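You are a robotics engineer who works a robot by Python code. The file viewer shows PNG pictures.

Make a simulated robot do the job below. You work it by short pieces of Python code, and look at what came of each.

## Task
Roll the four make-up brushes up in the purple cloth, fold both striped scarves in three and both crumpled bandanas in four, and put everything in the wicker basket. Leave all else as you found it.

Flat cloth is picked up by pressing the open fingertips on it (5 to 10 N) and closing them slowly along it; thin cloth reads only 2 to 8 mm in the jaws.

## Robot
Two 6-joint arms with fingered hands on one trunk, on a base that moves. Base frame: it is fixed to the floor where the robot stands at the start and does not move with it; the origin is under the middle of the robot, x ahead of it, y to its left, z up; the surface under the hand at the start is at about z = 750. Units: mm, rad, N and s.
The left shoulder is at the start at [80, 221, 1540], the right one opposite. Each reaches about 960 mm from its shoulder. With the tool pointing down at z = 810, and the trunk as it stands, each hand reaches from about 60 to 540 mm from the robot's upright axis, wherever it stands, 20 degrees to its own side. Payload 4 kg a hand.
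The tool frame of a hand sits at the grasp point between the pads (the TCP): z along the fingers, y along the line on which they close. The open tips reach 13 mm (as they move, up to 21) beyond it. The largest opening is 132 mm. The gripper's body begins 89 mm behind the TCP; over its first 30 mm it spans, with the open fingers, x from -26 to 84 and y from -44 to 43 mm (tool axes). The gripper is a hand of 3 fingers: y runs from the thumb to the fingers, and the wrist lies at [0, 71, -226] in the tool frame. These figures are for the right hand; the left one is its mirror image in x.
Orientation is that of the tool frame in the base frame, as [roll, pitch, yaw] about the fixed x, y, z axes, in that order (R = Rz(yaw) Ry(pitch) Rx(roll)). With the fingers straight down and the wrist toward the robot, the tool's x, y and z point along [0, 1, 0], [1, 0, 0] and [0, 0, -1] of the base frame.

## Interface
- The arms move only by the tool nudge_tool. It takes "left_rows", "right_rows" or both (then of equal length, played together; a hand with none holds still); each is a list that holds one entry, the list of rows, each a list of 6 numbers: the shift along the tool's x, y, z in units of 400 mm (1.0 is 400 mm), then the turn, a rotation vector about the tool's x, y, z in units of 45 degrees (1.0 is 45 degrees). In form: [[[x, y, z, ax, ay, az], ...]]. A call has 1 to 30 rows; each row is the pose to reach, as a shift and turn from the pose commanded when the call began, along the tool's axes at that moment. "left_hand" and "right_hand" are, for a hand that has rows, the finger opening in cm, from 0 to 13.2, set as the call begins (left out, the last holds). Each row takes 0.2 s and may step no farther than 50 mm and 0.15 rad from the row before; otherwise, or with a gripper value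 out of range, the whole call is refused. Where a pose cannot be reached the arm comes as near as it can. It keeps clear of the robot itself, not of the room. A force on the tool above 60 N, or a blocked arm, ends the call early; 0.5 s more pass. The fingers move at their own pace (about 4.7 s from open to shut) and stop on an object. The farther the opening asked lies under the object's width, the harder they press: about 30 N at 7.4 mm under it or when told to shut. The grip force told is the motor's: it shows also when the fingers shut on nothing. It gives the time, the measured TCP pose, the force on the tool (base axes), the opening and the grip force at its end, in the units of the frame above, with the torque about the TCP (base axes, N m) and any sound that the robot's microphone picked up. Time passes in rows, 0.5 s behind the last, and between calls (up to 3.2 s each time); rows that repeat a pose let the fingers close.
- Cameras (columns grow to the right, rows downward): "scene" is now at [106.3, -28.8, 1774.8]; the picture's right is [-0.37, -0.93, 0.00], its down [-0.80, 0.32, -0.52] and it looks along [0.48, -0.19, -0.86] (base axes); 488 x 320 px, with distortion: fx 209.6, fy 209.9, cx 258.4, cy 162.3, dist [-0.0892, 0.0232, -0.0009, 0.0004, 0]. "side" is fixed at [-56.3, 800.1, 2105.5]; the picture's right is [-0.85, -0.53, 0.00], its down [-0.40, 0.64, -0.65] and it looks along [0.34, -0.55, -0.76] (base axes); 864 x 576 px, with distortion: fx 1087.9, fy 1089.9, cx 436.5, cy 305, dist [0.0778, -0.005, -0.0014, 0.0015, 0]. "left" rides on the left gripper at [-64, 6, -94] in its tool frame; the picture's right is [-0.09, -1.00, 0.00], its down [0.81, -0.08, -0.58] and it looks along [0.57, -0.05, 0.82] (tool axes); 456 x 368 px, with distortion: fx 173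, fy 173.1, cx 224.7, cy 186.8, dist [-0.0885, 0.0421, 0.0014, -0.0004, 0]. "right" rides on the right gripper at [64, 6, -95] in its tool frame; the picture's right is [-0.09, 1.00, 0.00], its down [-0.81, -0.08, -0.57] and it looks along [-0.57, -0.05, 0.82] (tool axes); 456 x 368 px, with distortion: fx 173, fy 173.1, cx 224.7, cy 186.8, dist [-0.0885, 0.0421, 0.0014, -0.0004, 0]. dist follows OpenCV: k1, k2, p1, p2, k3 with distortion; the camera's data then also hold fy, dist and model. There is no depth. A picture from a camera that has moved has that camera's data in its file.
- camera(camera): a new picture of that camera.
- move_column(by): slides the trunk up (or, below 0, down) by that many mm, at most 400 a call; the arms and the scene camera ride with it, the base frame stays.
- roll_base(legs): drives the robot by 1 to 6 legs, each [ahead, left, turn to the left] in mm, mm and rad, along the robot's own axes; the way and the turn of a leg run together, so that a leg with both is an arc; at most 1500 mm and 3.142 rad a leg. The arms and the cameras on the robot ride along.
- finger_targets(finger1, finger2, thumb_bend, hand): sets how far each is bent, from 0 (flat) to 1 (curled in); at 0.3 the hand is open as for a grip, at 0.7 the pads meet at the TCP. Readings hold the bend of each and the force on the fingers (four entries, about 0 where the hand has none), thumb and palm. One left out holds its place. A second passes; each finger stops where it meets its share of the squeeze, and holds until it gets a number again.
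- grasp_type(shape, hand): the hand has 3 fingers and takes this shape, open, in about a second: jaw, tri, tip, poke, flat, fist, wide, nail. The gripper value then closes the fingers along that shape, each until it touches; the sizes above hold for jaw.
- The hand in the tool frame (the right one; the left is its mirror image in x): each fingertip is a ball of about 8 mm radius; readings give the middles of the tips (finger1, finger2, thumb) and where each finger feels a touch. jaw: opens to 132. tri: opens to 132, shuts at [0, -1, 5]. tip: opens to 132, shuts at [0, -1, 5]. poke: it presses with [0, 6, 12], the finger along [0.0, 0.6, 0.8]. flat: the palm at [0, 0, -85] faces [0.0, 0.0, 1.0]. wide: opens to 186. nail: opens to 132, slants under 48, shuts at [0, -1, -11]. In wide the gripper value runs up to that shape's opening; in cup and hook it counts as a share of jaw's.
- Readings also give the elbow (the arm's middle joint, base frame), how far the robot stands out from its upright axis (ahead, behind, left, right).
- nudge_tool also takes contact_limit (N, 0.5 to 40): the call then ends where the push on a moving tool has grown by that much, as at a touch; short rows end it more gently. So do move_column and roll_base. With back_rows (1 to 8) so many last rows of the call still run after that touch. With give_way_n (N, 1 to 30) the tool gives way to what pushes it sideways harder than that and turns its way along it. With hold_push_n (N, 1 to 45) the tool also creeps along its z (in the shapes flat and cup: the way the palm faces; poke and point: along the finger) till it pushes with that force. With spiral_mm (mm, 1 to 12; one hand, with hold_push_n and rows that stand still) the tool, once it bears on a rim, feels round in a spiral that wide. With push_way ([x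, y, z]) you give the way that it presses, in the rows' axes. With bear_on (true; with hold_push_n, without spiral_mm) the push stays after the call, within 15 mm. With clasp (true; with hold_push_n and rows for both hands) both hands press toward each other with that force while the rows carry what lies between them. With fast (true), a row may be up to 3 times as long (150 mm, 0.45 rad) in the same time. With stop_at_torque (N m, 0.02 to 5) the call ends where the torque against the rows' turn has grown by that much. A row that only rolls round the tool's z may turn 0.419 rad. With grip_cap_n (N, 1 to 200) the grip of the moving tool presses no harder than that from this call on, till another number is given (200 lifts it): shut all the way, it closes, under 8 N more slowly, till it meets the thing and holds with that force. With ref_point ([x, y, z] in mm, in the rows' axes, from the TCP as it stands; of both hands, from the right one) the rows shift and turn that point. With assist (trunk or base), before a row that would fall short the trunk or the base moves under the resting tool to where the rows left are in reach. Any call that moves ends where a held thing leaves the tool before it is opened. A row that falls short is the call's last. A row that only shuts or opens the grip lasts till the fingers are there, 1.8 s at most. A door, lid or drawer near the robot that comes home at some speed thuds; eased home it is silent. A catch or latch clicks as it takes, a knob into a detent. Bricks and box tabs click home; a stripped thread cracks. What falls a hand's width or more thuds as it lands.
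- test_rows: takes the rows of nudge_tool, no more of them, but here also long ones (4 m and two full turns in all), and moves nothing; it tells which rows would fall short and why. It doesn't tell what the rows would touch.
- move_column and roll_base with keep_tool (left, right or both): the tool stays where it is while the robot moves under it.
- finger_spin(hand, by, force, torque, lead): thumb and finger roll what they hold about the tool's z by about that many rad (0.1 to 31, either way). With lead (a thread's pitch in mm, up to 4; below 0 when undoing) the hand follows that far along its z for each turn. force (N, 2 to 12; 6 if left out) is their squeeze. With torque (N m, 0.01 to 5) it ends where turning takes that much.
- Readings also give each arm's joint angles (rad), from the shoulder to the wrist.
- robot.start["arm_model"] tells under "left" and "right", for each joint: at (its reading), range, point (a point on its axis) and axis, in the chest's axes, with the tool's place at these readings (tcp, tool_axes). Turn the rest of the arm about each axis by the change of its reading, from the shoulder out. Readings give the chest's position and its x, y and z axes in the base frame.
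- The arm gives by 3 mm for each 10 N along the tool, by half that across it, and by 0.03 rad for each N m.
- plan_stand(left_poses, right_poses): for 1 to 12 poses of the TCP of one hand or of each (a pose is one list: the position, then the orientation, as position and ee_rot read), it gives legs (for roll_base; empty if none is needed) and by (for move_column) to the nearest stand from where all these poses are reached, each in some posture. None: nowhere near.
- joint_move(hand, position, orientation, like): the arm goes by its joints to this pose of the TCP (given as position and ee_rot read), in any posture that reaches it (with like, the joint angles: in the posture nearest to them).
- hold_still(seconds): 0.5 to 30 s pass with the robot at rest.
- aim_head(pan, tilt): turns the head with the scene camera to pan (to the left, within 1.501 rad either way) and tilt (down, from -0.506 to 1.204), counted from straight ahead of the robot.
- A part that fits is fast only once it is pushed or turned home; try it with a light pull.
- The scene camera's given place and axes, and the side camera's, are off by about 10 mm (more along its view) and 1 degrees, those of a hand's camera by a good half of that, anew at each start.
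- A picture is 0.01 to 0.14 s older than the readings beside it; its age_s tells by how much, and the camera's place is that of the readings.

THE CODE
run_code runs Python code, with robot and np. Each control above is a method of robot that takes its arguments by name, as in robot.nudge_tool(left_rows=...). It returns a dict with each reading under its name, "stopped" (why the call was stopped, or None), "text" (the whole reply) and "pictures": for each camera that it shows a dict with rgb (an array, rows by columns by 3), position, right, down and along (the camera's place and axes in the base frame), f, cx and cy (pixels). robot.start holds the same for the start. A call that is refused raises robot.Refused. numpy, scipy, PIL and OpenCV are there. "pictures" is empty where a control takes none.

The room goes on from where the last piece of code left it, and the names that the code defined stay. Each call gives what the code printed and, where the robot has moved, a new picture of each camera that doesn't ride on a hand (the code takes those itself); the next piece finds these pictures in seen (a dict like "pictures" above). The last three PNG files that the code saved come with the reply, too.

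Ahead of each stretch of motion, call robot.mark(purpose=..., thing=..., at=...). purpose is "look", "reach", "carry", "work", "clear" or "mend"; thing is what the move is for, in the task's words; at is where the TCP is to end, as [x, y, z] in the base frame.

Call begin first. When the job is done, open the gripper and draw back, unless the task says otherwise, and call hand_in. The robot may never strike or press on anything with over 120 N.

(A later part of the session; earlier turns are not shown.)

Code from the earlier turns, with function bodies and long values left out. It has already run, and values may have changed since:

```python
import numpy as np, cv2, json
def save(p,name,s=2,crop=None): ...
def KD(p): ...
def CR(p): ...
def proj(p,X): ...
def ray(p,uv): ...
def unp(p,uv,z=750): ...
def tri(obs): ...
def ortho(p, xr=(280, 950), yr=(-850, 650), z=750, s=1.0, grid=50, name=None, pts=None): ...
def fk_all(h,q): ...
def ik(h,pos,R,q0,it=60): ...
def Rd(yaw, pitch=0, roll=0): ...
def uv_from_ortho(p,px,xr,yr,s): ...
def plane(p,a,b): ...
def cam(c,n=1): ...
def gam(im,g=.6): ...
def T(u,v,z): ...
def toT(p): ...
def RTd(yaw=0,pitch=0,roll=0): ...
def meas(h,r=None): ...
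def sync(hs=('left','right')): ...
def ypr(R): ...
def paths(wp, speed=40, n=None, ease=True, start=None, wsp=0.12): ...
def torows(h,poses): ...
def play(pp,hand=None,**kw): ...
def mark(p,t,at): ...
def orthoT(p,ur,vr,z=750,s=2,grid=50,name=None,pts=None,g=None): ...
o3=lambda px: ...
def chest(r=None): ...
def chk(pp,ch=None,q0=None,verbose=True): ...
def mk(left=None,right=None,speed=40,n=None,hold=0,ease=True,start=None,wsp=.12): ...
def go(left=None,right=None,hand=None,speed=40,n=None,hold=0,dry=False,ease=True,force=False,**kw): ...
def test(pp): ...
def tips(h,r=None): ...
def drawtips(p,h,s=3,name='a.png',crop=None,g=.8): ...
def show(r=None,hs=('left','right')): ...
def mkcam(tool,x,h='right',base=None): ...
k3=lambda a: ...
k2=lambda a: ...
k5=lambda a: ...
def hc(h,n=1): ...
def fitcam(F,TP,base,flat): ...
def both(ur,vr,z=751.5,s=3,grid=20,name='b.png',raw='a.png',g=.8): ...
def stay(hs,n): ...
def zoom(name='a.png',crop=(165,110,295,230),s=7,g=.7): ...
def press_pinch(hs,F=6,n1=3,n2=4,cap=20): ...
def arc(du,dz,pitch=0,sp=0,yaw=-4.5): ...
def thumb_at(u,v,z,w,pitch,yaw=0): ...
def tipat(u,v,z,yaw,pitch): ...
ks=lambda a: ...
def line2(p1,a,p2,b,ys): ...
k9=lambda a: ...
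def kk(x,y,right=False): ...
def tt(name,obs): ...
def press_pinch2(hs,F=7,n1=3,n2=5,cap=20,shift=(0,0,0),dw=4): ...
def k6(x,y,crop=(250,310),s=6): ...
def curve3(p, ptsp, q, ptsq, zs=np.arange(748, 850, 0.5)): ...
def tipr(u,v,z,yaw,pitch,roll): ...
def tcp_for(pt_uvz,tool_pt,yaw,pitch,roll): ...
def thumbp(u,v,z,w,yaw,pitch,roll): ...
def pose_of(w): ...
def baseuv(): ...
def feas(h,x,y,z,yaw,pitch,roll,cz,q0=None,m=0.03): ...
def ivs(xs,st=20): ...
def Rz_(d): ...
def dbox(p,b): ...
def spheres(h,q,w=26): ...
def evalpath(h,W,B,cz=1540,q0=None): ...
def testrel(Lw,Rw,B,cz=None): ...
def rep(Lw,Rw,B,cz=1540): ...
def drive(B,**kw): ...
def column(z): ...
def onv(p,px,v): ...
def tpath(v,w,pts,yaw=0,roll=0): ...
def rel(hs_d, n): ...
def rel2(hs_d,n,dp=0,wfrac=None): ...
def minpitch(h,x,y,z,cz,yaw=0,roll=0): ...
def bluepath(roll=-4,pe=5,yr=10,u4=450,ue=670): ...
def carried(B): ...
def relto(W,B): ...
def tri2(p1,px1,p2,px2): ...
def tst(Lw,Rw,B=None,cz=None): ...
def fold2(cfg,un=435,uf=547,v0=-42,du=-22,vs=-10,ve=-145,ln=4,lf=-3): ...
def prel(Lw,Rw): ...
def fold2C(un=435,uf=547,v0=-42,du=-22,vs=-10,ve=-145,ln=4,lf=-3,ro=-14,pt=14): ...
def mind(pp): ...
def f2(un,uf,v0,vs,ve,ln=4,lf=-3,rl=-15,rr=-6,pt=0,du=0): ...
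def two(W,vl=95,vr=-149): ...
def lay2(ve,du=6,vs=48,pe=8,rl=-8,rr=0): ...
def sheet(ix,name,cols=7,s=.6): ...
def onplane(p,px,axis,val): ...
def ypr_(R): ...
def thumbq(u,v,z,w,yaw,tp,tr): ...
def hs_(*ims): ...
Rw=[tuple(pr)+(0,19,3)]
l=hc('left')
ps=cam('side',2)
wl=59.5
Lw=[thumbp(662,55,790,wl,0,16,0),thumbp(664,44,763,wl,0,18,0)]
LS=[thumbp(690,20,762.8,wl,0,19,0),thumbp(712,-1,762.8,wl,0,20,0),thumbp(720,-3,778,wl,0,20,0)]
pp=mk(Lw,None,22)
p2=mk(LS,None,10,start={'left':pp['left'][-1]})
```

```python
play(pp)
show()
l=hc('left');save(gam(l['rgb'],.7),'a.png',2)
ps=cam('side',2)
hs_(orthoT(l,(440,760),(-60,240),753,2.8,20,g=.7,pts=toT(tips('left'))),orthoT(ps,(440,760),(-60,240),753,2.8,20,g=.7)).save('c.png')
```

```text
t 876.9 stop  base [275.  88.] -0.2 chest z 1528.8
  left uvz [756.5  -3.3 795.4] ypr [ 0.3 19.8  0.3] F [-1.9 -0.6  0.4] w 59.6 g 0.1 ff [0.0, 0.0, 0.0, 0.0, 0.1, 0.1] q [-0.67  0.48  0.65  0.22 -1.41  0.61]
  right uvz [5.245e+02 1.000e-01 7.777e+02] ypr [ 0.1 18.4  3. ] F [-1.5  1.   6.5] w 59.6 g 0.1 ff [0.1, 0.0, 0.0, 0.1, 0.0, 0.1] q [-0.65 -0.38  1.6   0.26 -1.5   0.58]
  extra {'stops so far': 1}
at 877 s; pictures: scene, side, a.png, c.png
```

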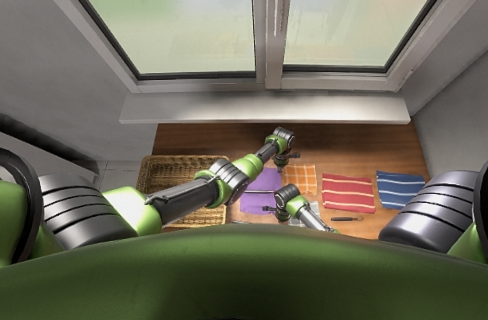

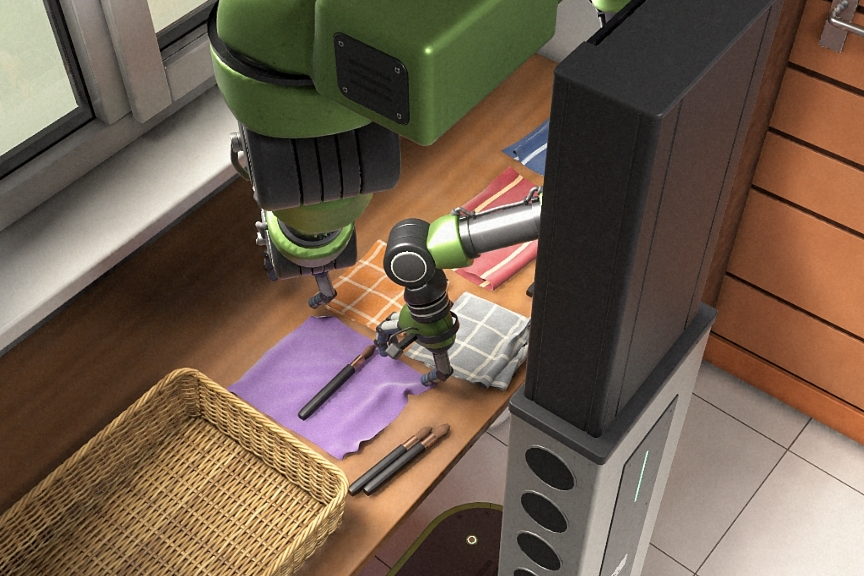

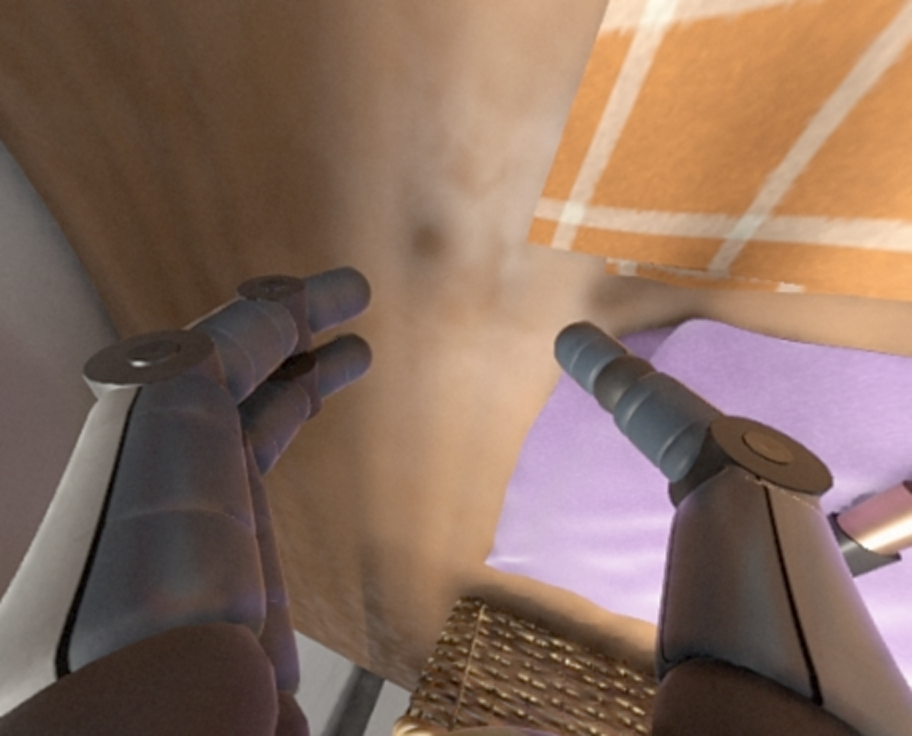

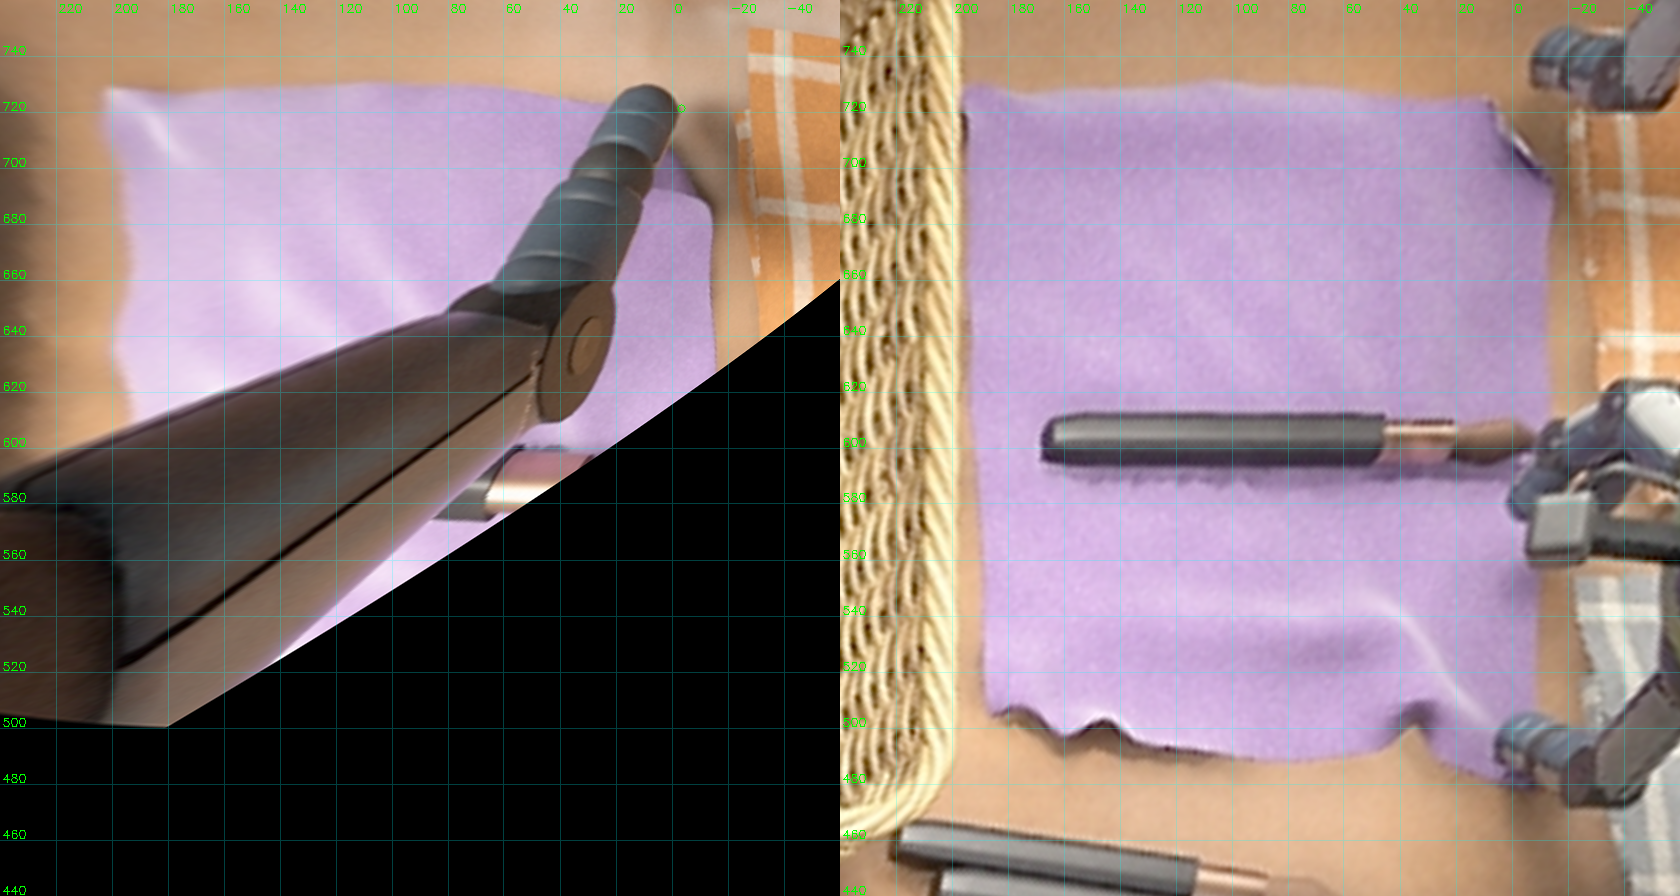

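```python
mark('reach','make-up brushes',(438,150,795))
Lw=[(735,15,810,0,18,0),(600,105,820,-4,8,0),(460,147,803,-8,1,0),(438,150,792,-8.6,0,0)]
Rw=[(522,-5,800,0,16,2),(490,-170,812,0,6,0),(466,-290,803,0,1,0),(462,-305,792,0,0,0)]
pp=mk(Lw,Rw,42);test(pp);print(mind(pp));print(tst(Lw,Rw))
```

```text
test 11 rows: ["right hand would fall short: row 7, 8, 9, 10, 11 (row 7: the arm would meet the robot's body; short by 25.0 mm and 0.017 rad; another posture of the arm reaches the last pose; with assist the robot looks for a place from which the rows are in reach)"]
[ 75  65  81  97 120 143 174 210 247 277 289]
["right hand would fall short: row 3, 4 (row 3: the arm would meet the robot's body; short by 107.0 mm and 0.07 rad; another posture of the arm reaches "]
at 877 s; pictures: scene, side
```

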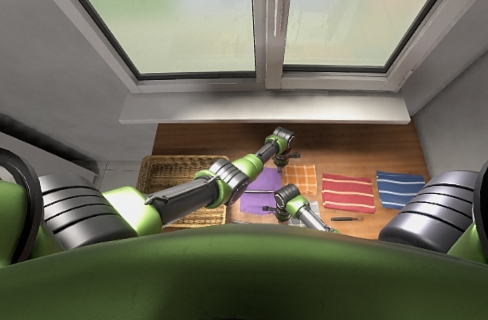

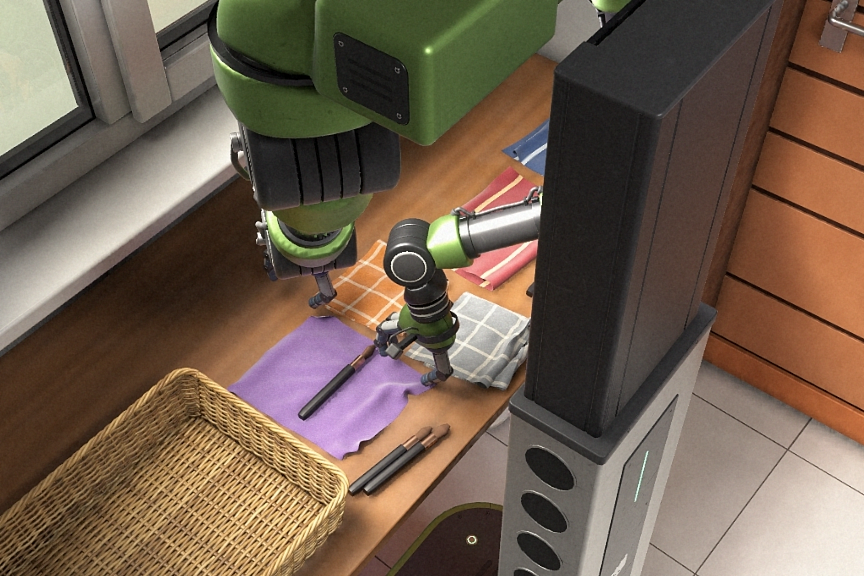

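```python
for Rw in ([(526,-5,800,0,16,2),(525,-170,810,0,3,0),(490,-292,798,0,-3,0),(465,-303,786,0,-4,0)],[(526,-5,800,0,16,2),(525,-170,810,0,0,0),(490,-285,798,0,-6,0),(465,-295,786,0,-6,0)]):
    pp=mk(Lw,Rw,42);test(pp);print(tst(Lw+[(438,150,766,-8.6,0,0)],Rw+[(461,Rw[-1][1],766,0,0,0)]))
```

```text
test 11 rows: ['every row is in reach']
['every row is in reach']
test 11 rows: ['every row is in reach']
['every row is in reach']
at 877 s; pictures: scene, side
```

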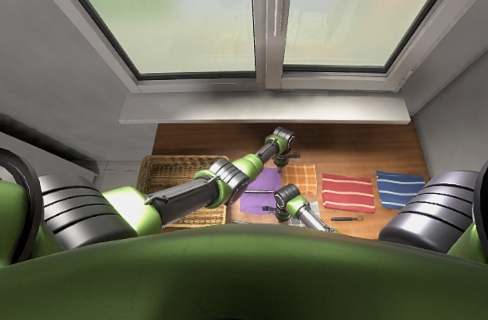

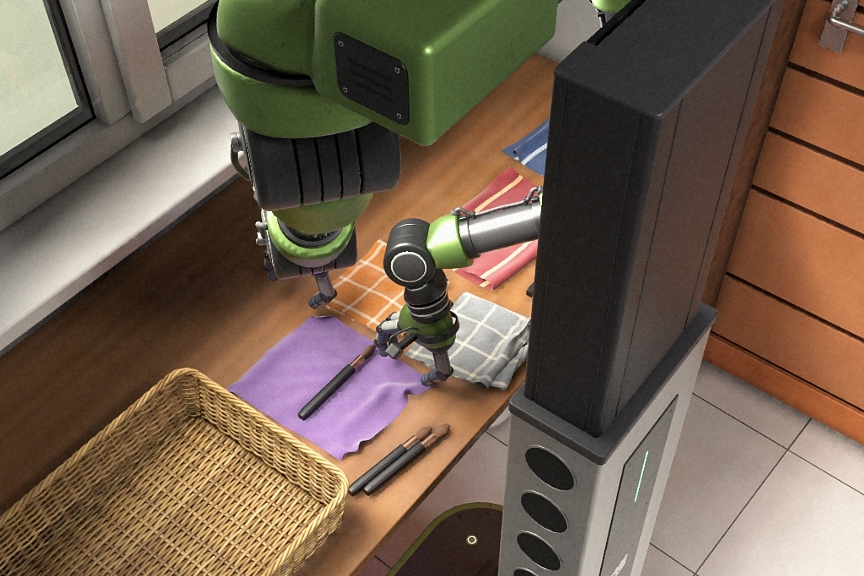

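```python
Rw=[(526,-5,800,0,16,2),(525,-170,810,0,3,0),(490,-292,800,0,-3,0),(465,-303,788,0,-4,0)]
pp=mk(Lw,Rw,42);r_=test(pp)
if 'every row' in r_['text']:
    play(pp,hand={'left':46,'right':27})
    show()
    both((390,530),((40,250),(-420,-210)),758.5,4,10,g=.8)
```

```text
test 11 rows: ['every row is in reach']
t 879.5 stop  base [275.  88.] -0.2 chest z 1528.7
  left uvz [438.7 149.6 791.9] ypr [-8.3 -0.   0. ] F [-1.  -0.4 -0.4] w 46.0 g 0.1 ff [0.0, 0.0, 0.1, 0.0, 0.0, 0.1] q [-0.83 -0.33  1.58  0.43 -1.8   0.66]
  right uvz [ 465.8 -303.3  788.9] ypr [ 0.2 -4.  -0. ] F [-0.6  0.2 -0.1] w 25.8 g 0.1 ff [0.1, 0.1, 0.1, 0.1, 0.1, 0.0] q [ 0.71 -0.24  1.49 -0.49 -1.84 -0.69]
  extra {'stops so far': 1}
at 880 s; pictures: scene, side, a.png, b.png
```

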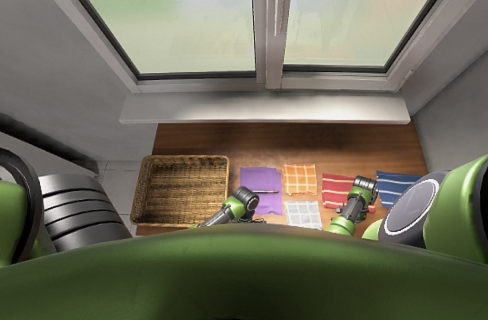

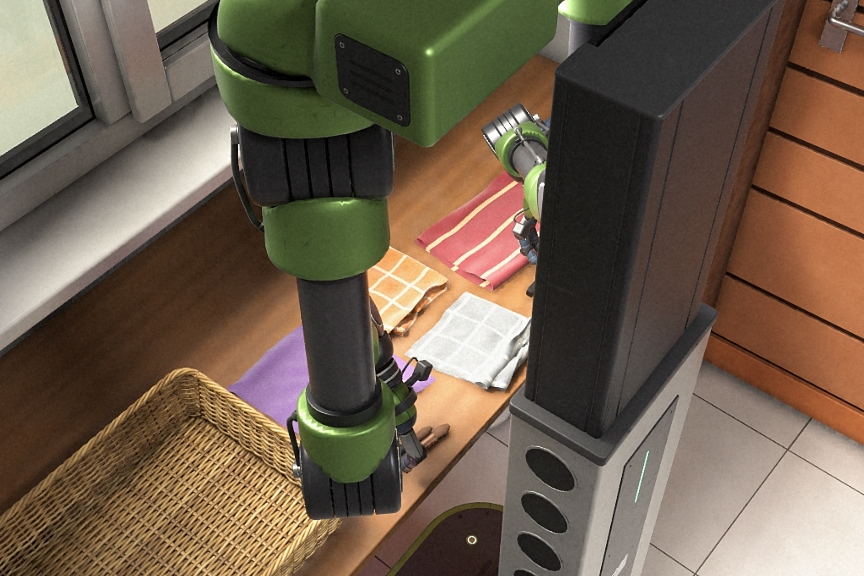

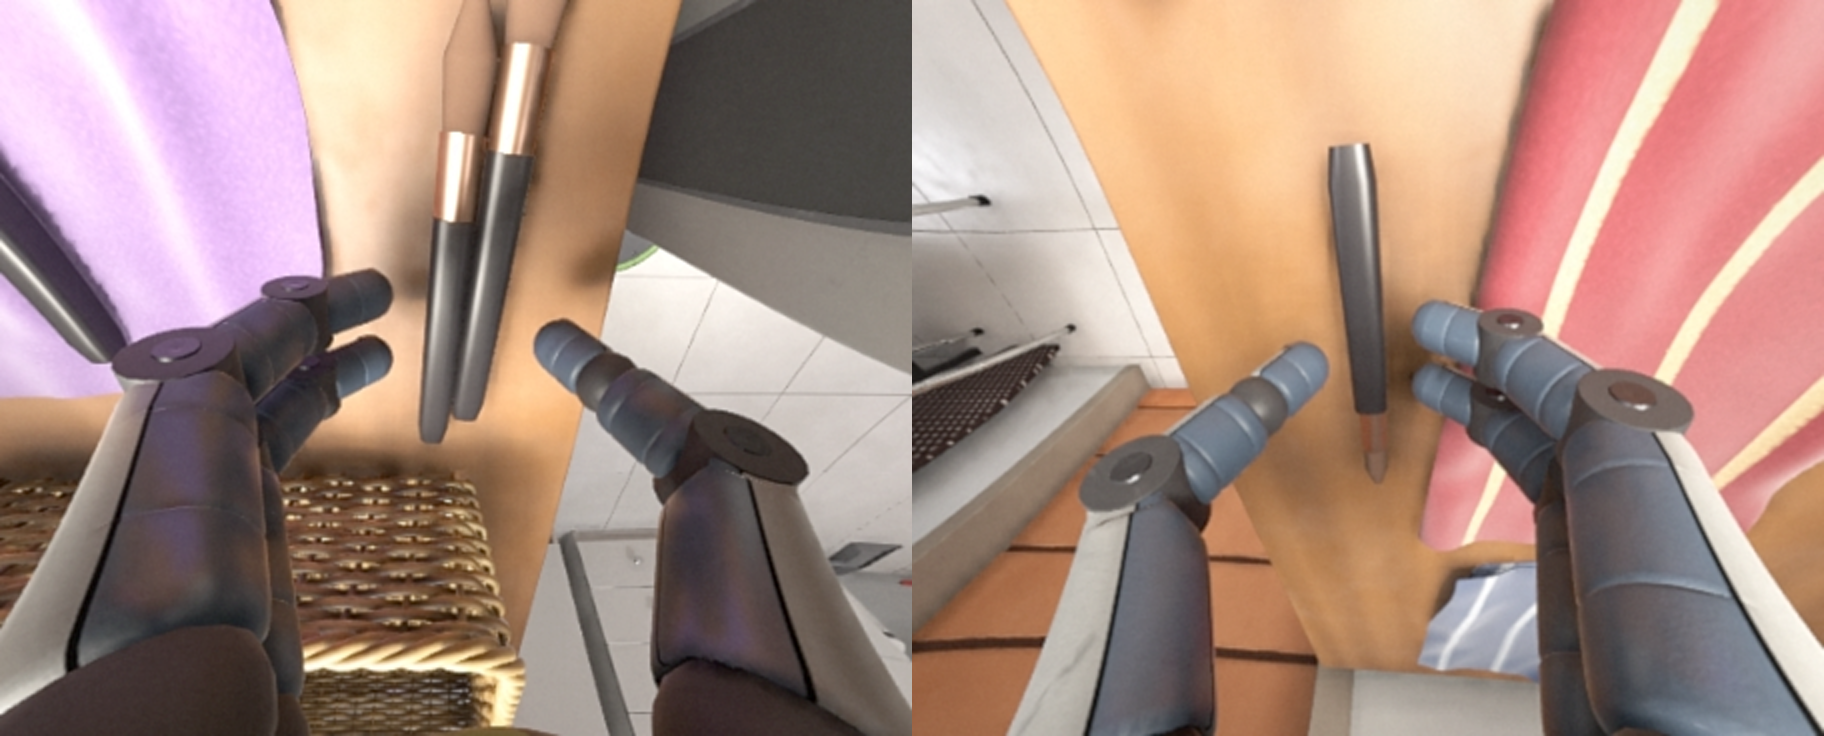

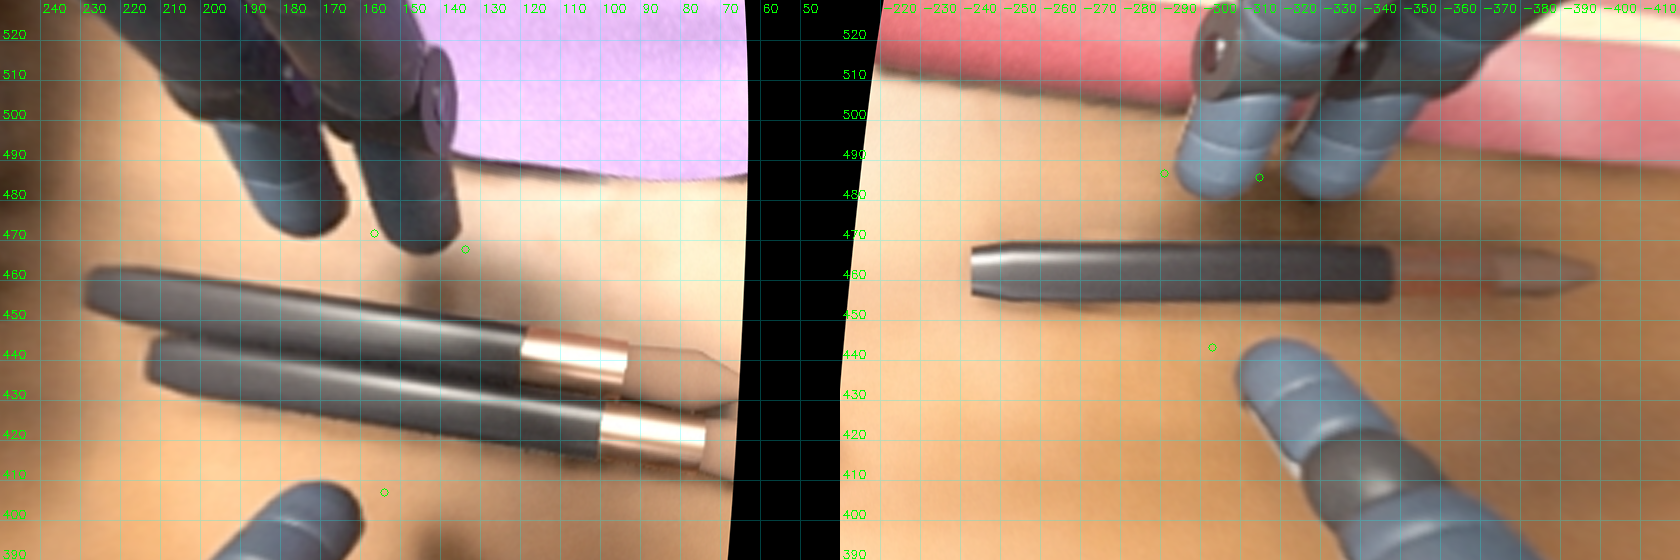

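```python
Lw=[(439,150,765.3,-9,0,0)];Rw=[(461.5,-305,765.3,0,0,0)]
pp=mk(Lw,Rw,12);r_=test(pp)
if 'every row' in r_['text']:
    mark('reach','make-up brushes',Lw[0][:3])
    play(pp)
    play(stay(['left','right'],5),hand={'left':0,'right':0},grip_cap_n=12)
    show()
    both(None,None,g=.8)
```

```text
test 4 rows: ['every row is in reach']
t 886.7 stop  base [275.  88.] -0.2 chest z 1528.7
  left uvz [440.2 149.3 765.2] ypr [-8.8 -0.1  0. ] F [-0.5 -0.1  1.1] w 26.0 g 11.8 ff [5.1, 6.2, 0.1, 0.0, 11.0, 0.0] q [-0.82 -0.29  1.46  0.42 -1.74  0.62]
  right uvz [ 462.  -305.3  766.4] ypr [ 0.2 -0.2 -0. ] F [-0.6 -0.1  0.3] w 10.5 g 12.3 ff [5.5, 5.8, 0.1, 0.1, 11.4, 0.0] q [ 0.76 -0.25  1.44 -0.47 -1.71 -0.7 ]
  extra {'left_mean force': [-0.81, 0.02, 0.47], 'left_touch': [[-11.1, 14.9, 4.8], [12.3, 15.1, 4.8], [0.1, -14.7, 5.5]], 'right_mean force': [-0.62, 0.29, 0.27], 'right_touch': [[12.2, 6.8, 5.3], [-11.0, 6.8, 5.9], [0.0, -7.9, 3.9]], 'stops so far': 1}
at 887 s; pictures: scene, side, a.png
```

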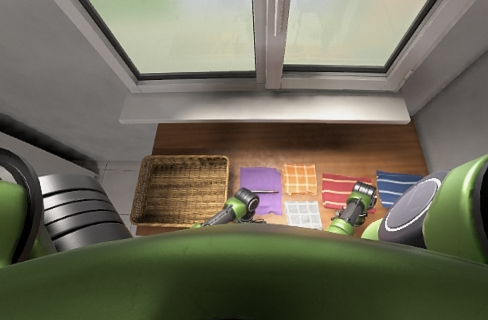

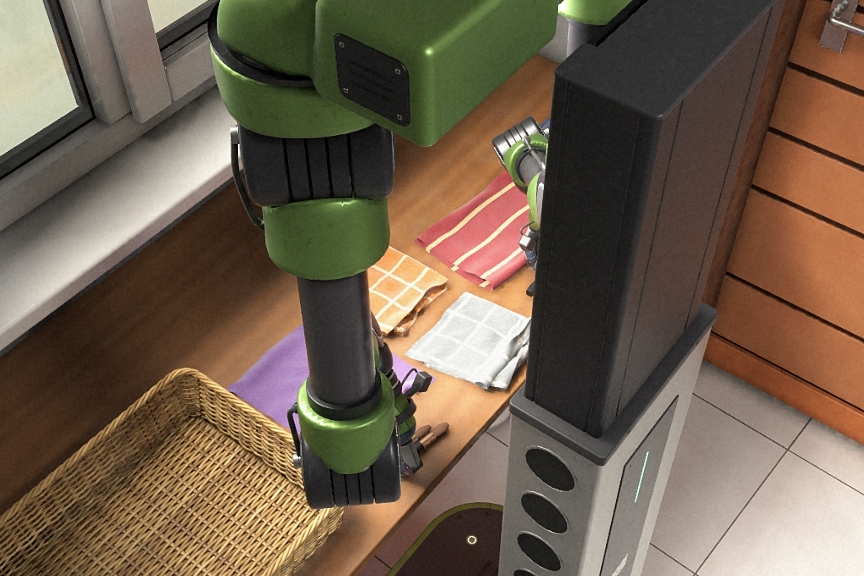

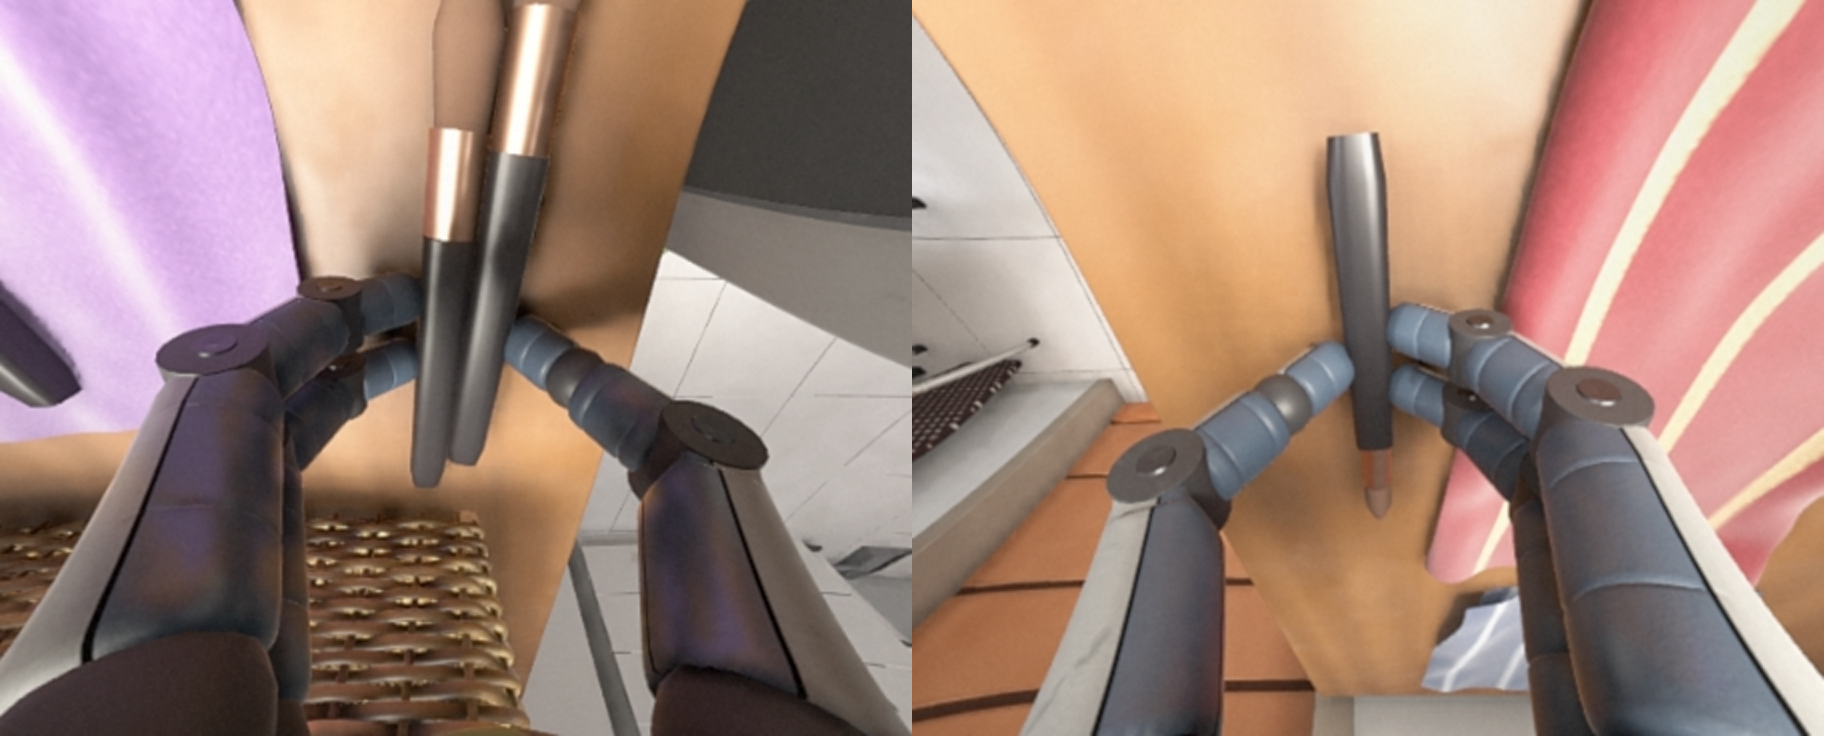

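```python
mark('carry','make-up brushes',(654,97,767))
Lw=[(446,148,790,-8,0,0),(560,115,800,-4,0,0),(645,98,790,-1,0,0),(654,97,767,-1,0,0)]
Rw=[(470,-304,790,0,-4,0),(540,-230,808,0,-2,0),(600,-140,808,0,0,0),(610,-125,805,0,0,0)]
pp=mk(Lw,Rw,30);r_=test(pp);print(mind(pp));t_=tst(Lw,Rw);print(t_)
if 'every row' in r_['text'] and 'every' in t_[0]:
    play(pp);show()
    l=hc('left');save(gam(l['rgb'],.8),'a.png',2)
    hs_(orthoT(l,(560,740),(10,230),758.5,4,10,g=.8,pts=toT(tips('left')))).save('b.png')
```

```text
test 11 rows: ['right hand would fall short: row 7, 8, 9, 10 (row 7: joint 5 at its end (1 is at the shoulder); short by 11.0 mm and 0.0 rad; the last pose is in reach with the trunk moved by 50.0 mm; with assist the robot looks for a place from which the rows are in reach)']
[288 283 262 231 198 169 141 112  88  73  70]
['right hand would fall short: row 3 (row 3: joint 5 at its end (1 is at the shoulder); short by 85.0 mm and 0.017 rad; the last pose is in reach with t']
at 887 s; pictures: scene, side
```

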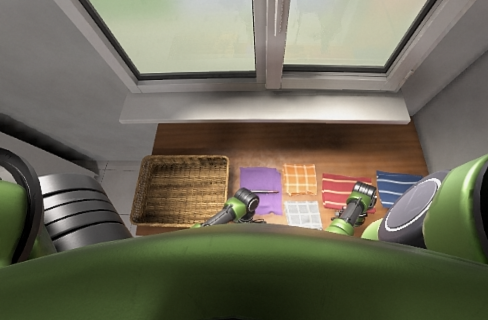

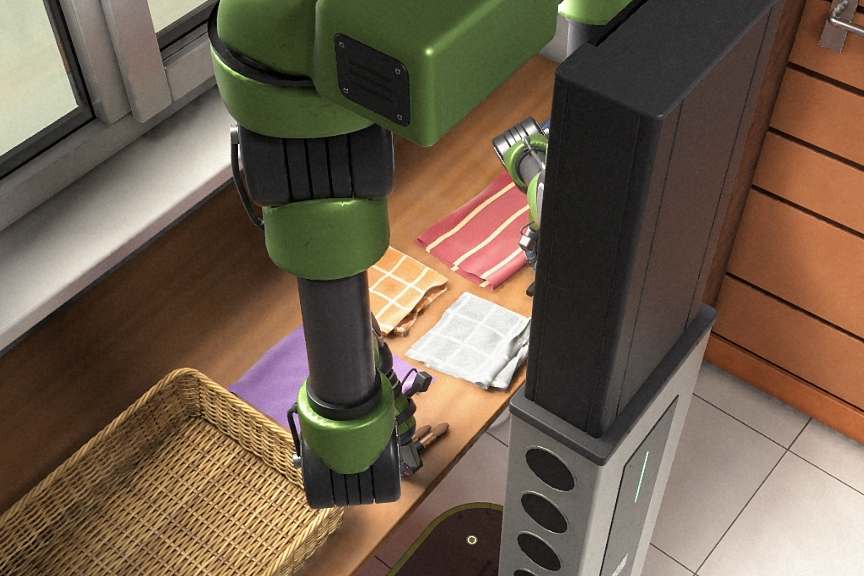

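```python
Rw=[(472,-304,790,0,-3,0),(540,-230,803,0,4,0),(600,-140,803,0,7,0),(610,-125,801,0,7,0)]
pp=mk(Lw,Rw,30);r_=test(pp);print(mind(pp));t_=tst(Lw,Rw);print(t_)
if 'every row' in r_['text'] and 'every' in t_[0]:
    play(pp);show()
    l=hc('left');save(gam(l['rgb'],.8),'a.png',2)
    hs_(orthoT(l,(560,740),(10,230),758.5,4,10,g=.8,pts=toT(tips('left')))).save('b.png')
```

```text
test 11 rows: ['every row is in reach']
[288 283 262 231 198 171 143 115  92  77  74]
['every row is in reach']
t 892.0 stop  base [275.  88.] -0.2 chest z 1528.7
  left uvz [655.4  97.  766.4] ypr [-0.8  0.   0.1] F [-0.7 -0.3  0.9] w 26.5 g 11.9 ff [5.3, 5.9, 0.0, 0.0, 11.2, 0.0] q [-0.52  0.26  0.85  0.32 -1.74  0.46]
  right uvz [ 610.  -125.5  801.3] ypr [0.2 6.8 0. ] F [-0.3 -0.2  0.2] w 10.3 g 11.7 ff [5.0, 5.9, 0.0, 0.0, 11.0, 0.1] q [-0.04 -0.17  1.5   0.02 -1.91  0.04]
  extra {'left_touch': [[-11.2, 15.5, 4.3], [11.5, 14.8, 5.8], [-0.6, -15.4, 5.8]], 'right_touch': [[12.3, 7.2, 5.0], [-10.4, 7.3, 6.2], [0.2, -7.8, 4.0]], 'stops so far': 1}
at 892 s; pictures: scene, side, a.png, b.png
```

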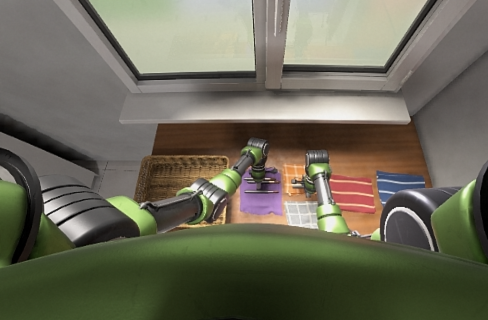

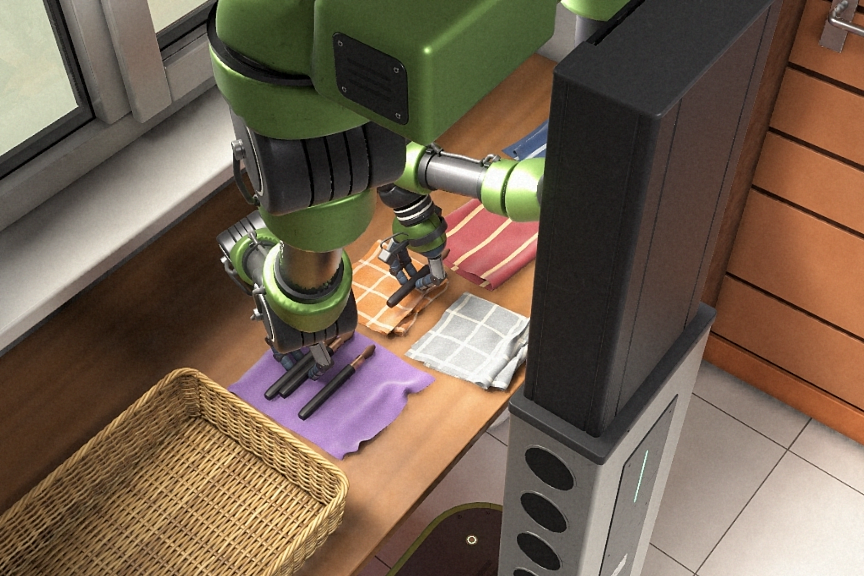

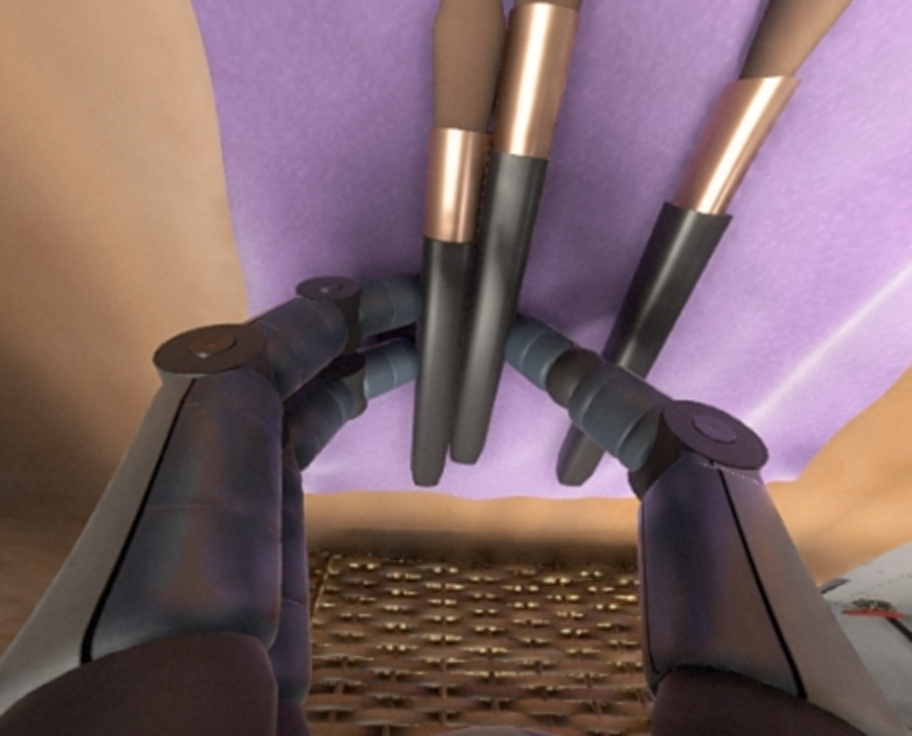

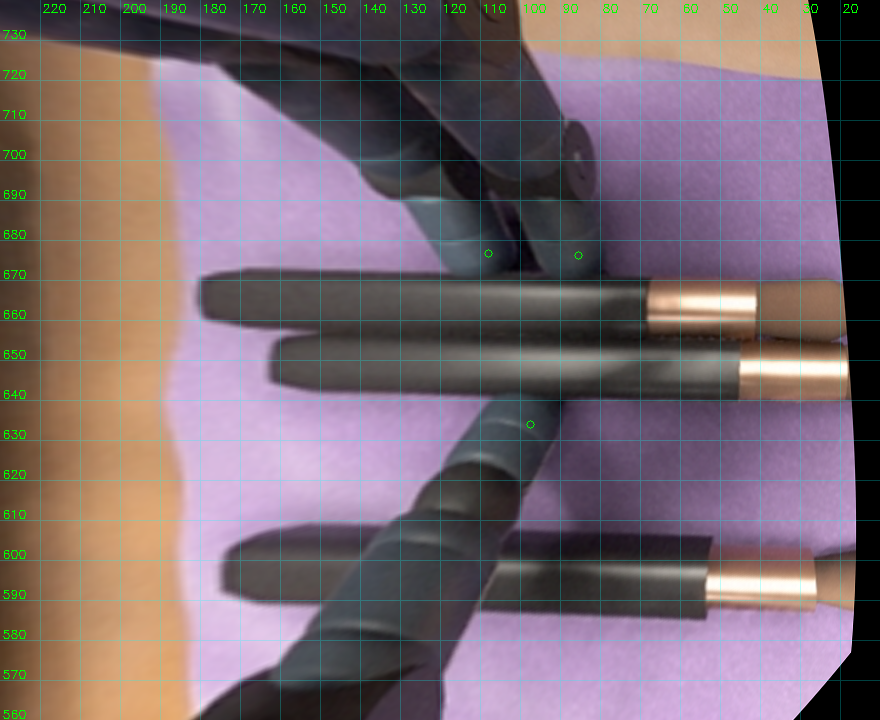

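```python
mark('carry','make-up brushes',(637,96,773))
Lw=[(650,96.5,772,-1,-2,0),(637,96,773,-1,-4,0)]
pp=mk(Lw,None,8);r_=test(pp)
W2=[(637,96,773,-1,-4,0),(637,96,773.5,-1,-4,0),(636,96,776,-1,-3,0),(634,96,780,-1,-2,0),(632,96,784,-1,-1,0),(629,96,786,-1,0,0),(626,96,786,-1,0,0),(623,96,786,-1,0,0),(621,96,785,-1,0,0),(619,96,782,-1,0,0),(618,96,776,-1,0,0),(618,96,771,-1,0,0),(618,96,768,-1,0,0)]
p2={'left':[pose_of(x) for x in W2]}
r2=test({'left':pp['left']+p2['left']})
if 'every row' in r2['text']:
    play(pp)
    play({'left':p2['left'][:10]},hand={'left':80})
    show(hs=['left']);print(np.round(toT(tips('left')),1))
    l=hc('left');save(gam(l['rgb'],.8),'a.png',2)
    hs_(orthoT(l,(560,740),(10,230),759.5,4,10,g=.8,pts=toT(tips('left')))).save('b.png')
```

```text
test 4 rows: ['every row is in reach']
test 17 rows: ['every row is in reach']
t 897.2 stop  base [275.  88.] -0.2 chest z 1528.7
  left uvz [620.8  96.3 781.6] ypr [-0.8  0.1  0.3] F [ 0.2 -0.4 -0.3] w 79.8 g 0.1 ff [0.1, 0.0, 0.1, 0.1, 0.0, 0.1] q [-0.56  0.14  1.08  0.35 -1.82  0.53]
  extra {'right_touch': [[11.9, 7.1, 4.9], [-10.9, 7.2, 5.5], [0.1, -8.4, 5.3]], 'stops so far': 1}
[[669.3  83.5 775. ]
 [669.2 107.8 776.2]
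 [572.7  97.3 777.1]]
at 897 s; pictures: scene, side, a.png, b.png
```

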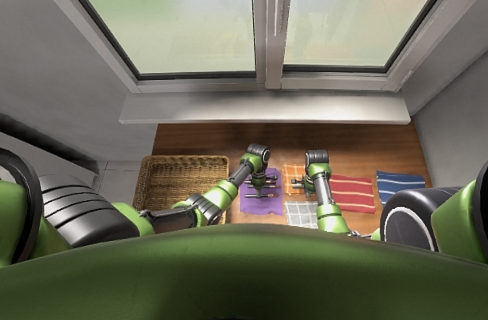

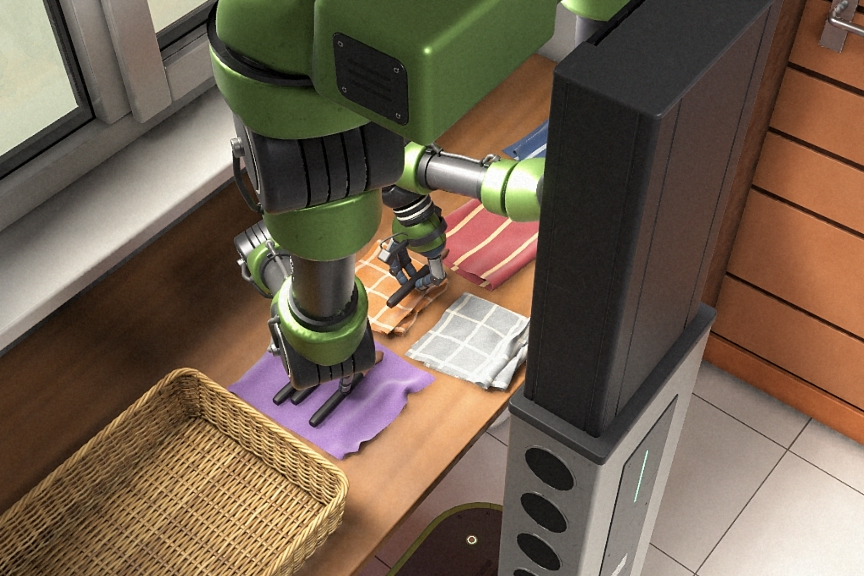

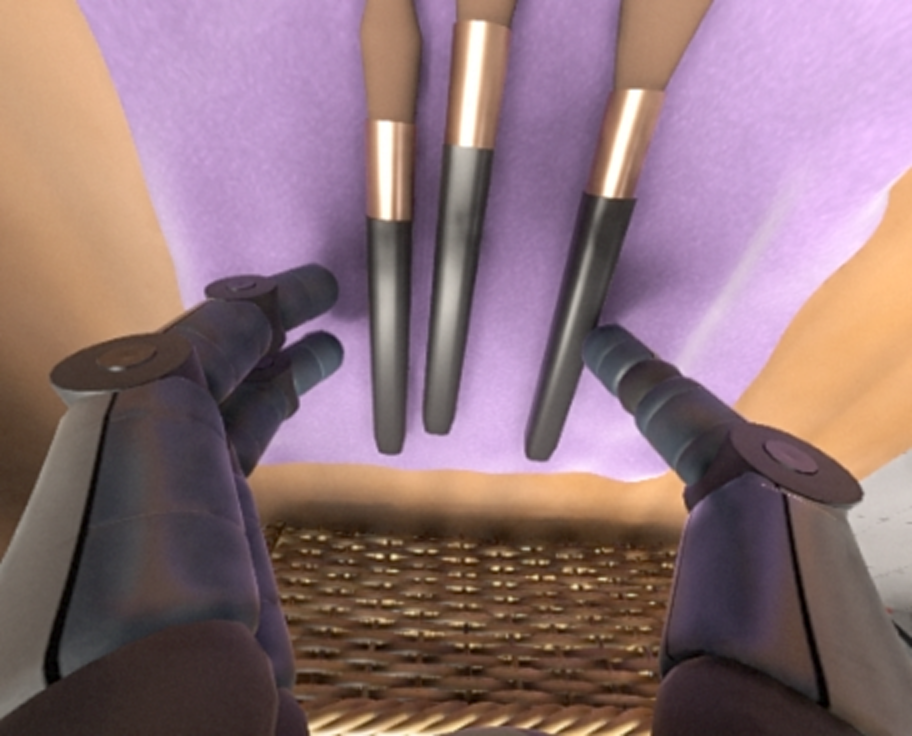

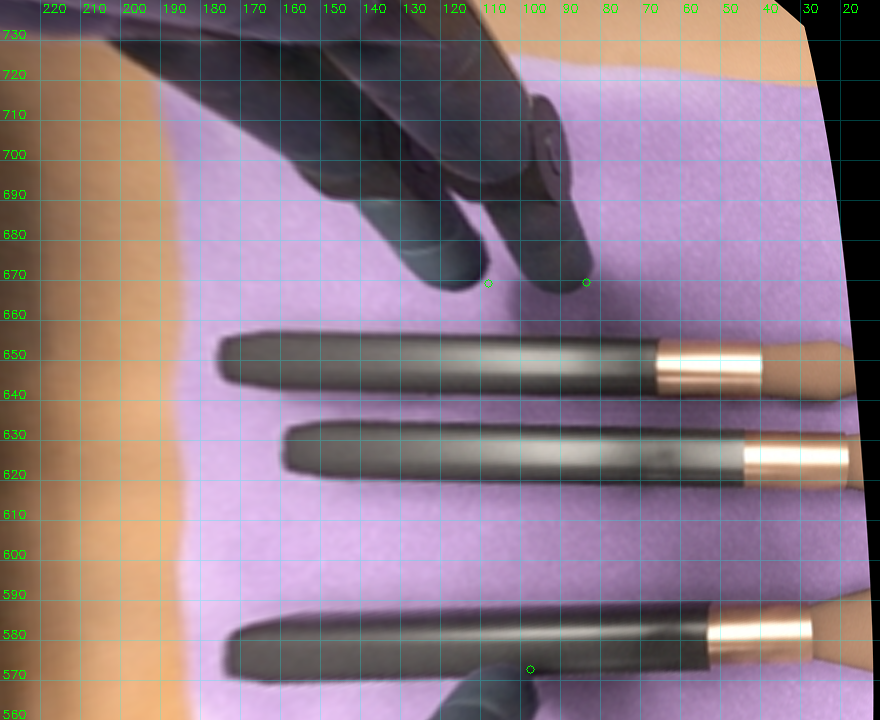

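```python
mark('work','make-up brushes',(629,96,767))
W2=[(617,96,782,0,0,0),(615,96,781,0,0,0),(614,96,778,0,0,0),(614,96,772,0,0,0),(614,96,768,0,0,0)]
play({'left':[pose_of(x) for x in W2]},hand={'left':96})
W3=[(614+14*k/10,96,767.8,-.5,0,0) for k in range(1,11)]+[(628,96,767.8,-.5,0,0)]
play({'left':[pose_of(x) for x in W3]},hand={'left':41},grip_cap_n=8)
show(hs=['left']);print(np.round(toT(tips('left')),1))
l=hc('left');save(gam(l['rgb'],.8),'a.png',2)
hs_(orthoT(l,(560,740),(10,230),759.5,4,10,g=.8,pts=toT(tips('left')))).save('b.png')
```

```text
t 900.8 stop  base [275.  88.] -0.2 chest z 1528.7
  left uvz [629.1  95.9 768.4] ypr [-0.2 -0.   0.3] F [-1.5 -0.2  2.5] w 43.0 g 8.4 ff [2.8, 2.9, 0.1, 0.0, 6.7, 0.0] q [-0.55  0.18  0.97  0.34 -1.77  0.51]
  extra {'left_touch': [[-11.4, 23.0, 6.1], [11.9, 23.6, 6.4], [-0.4, -22.8, 6.5]], 'right_touch': [[11.9, 7.7, 4.8], [-10.7, 6.4, 5.5], [-0.3, -8.6, 4.4]], 'stops so far': 1}
[[658.2  84.2 762.9]
 [658.4 108.3 763.6]
 [600.1  96.2 765.5]]
at 901 s; pictures: scene, side, a.png, b.png
```

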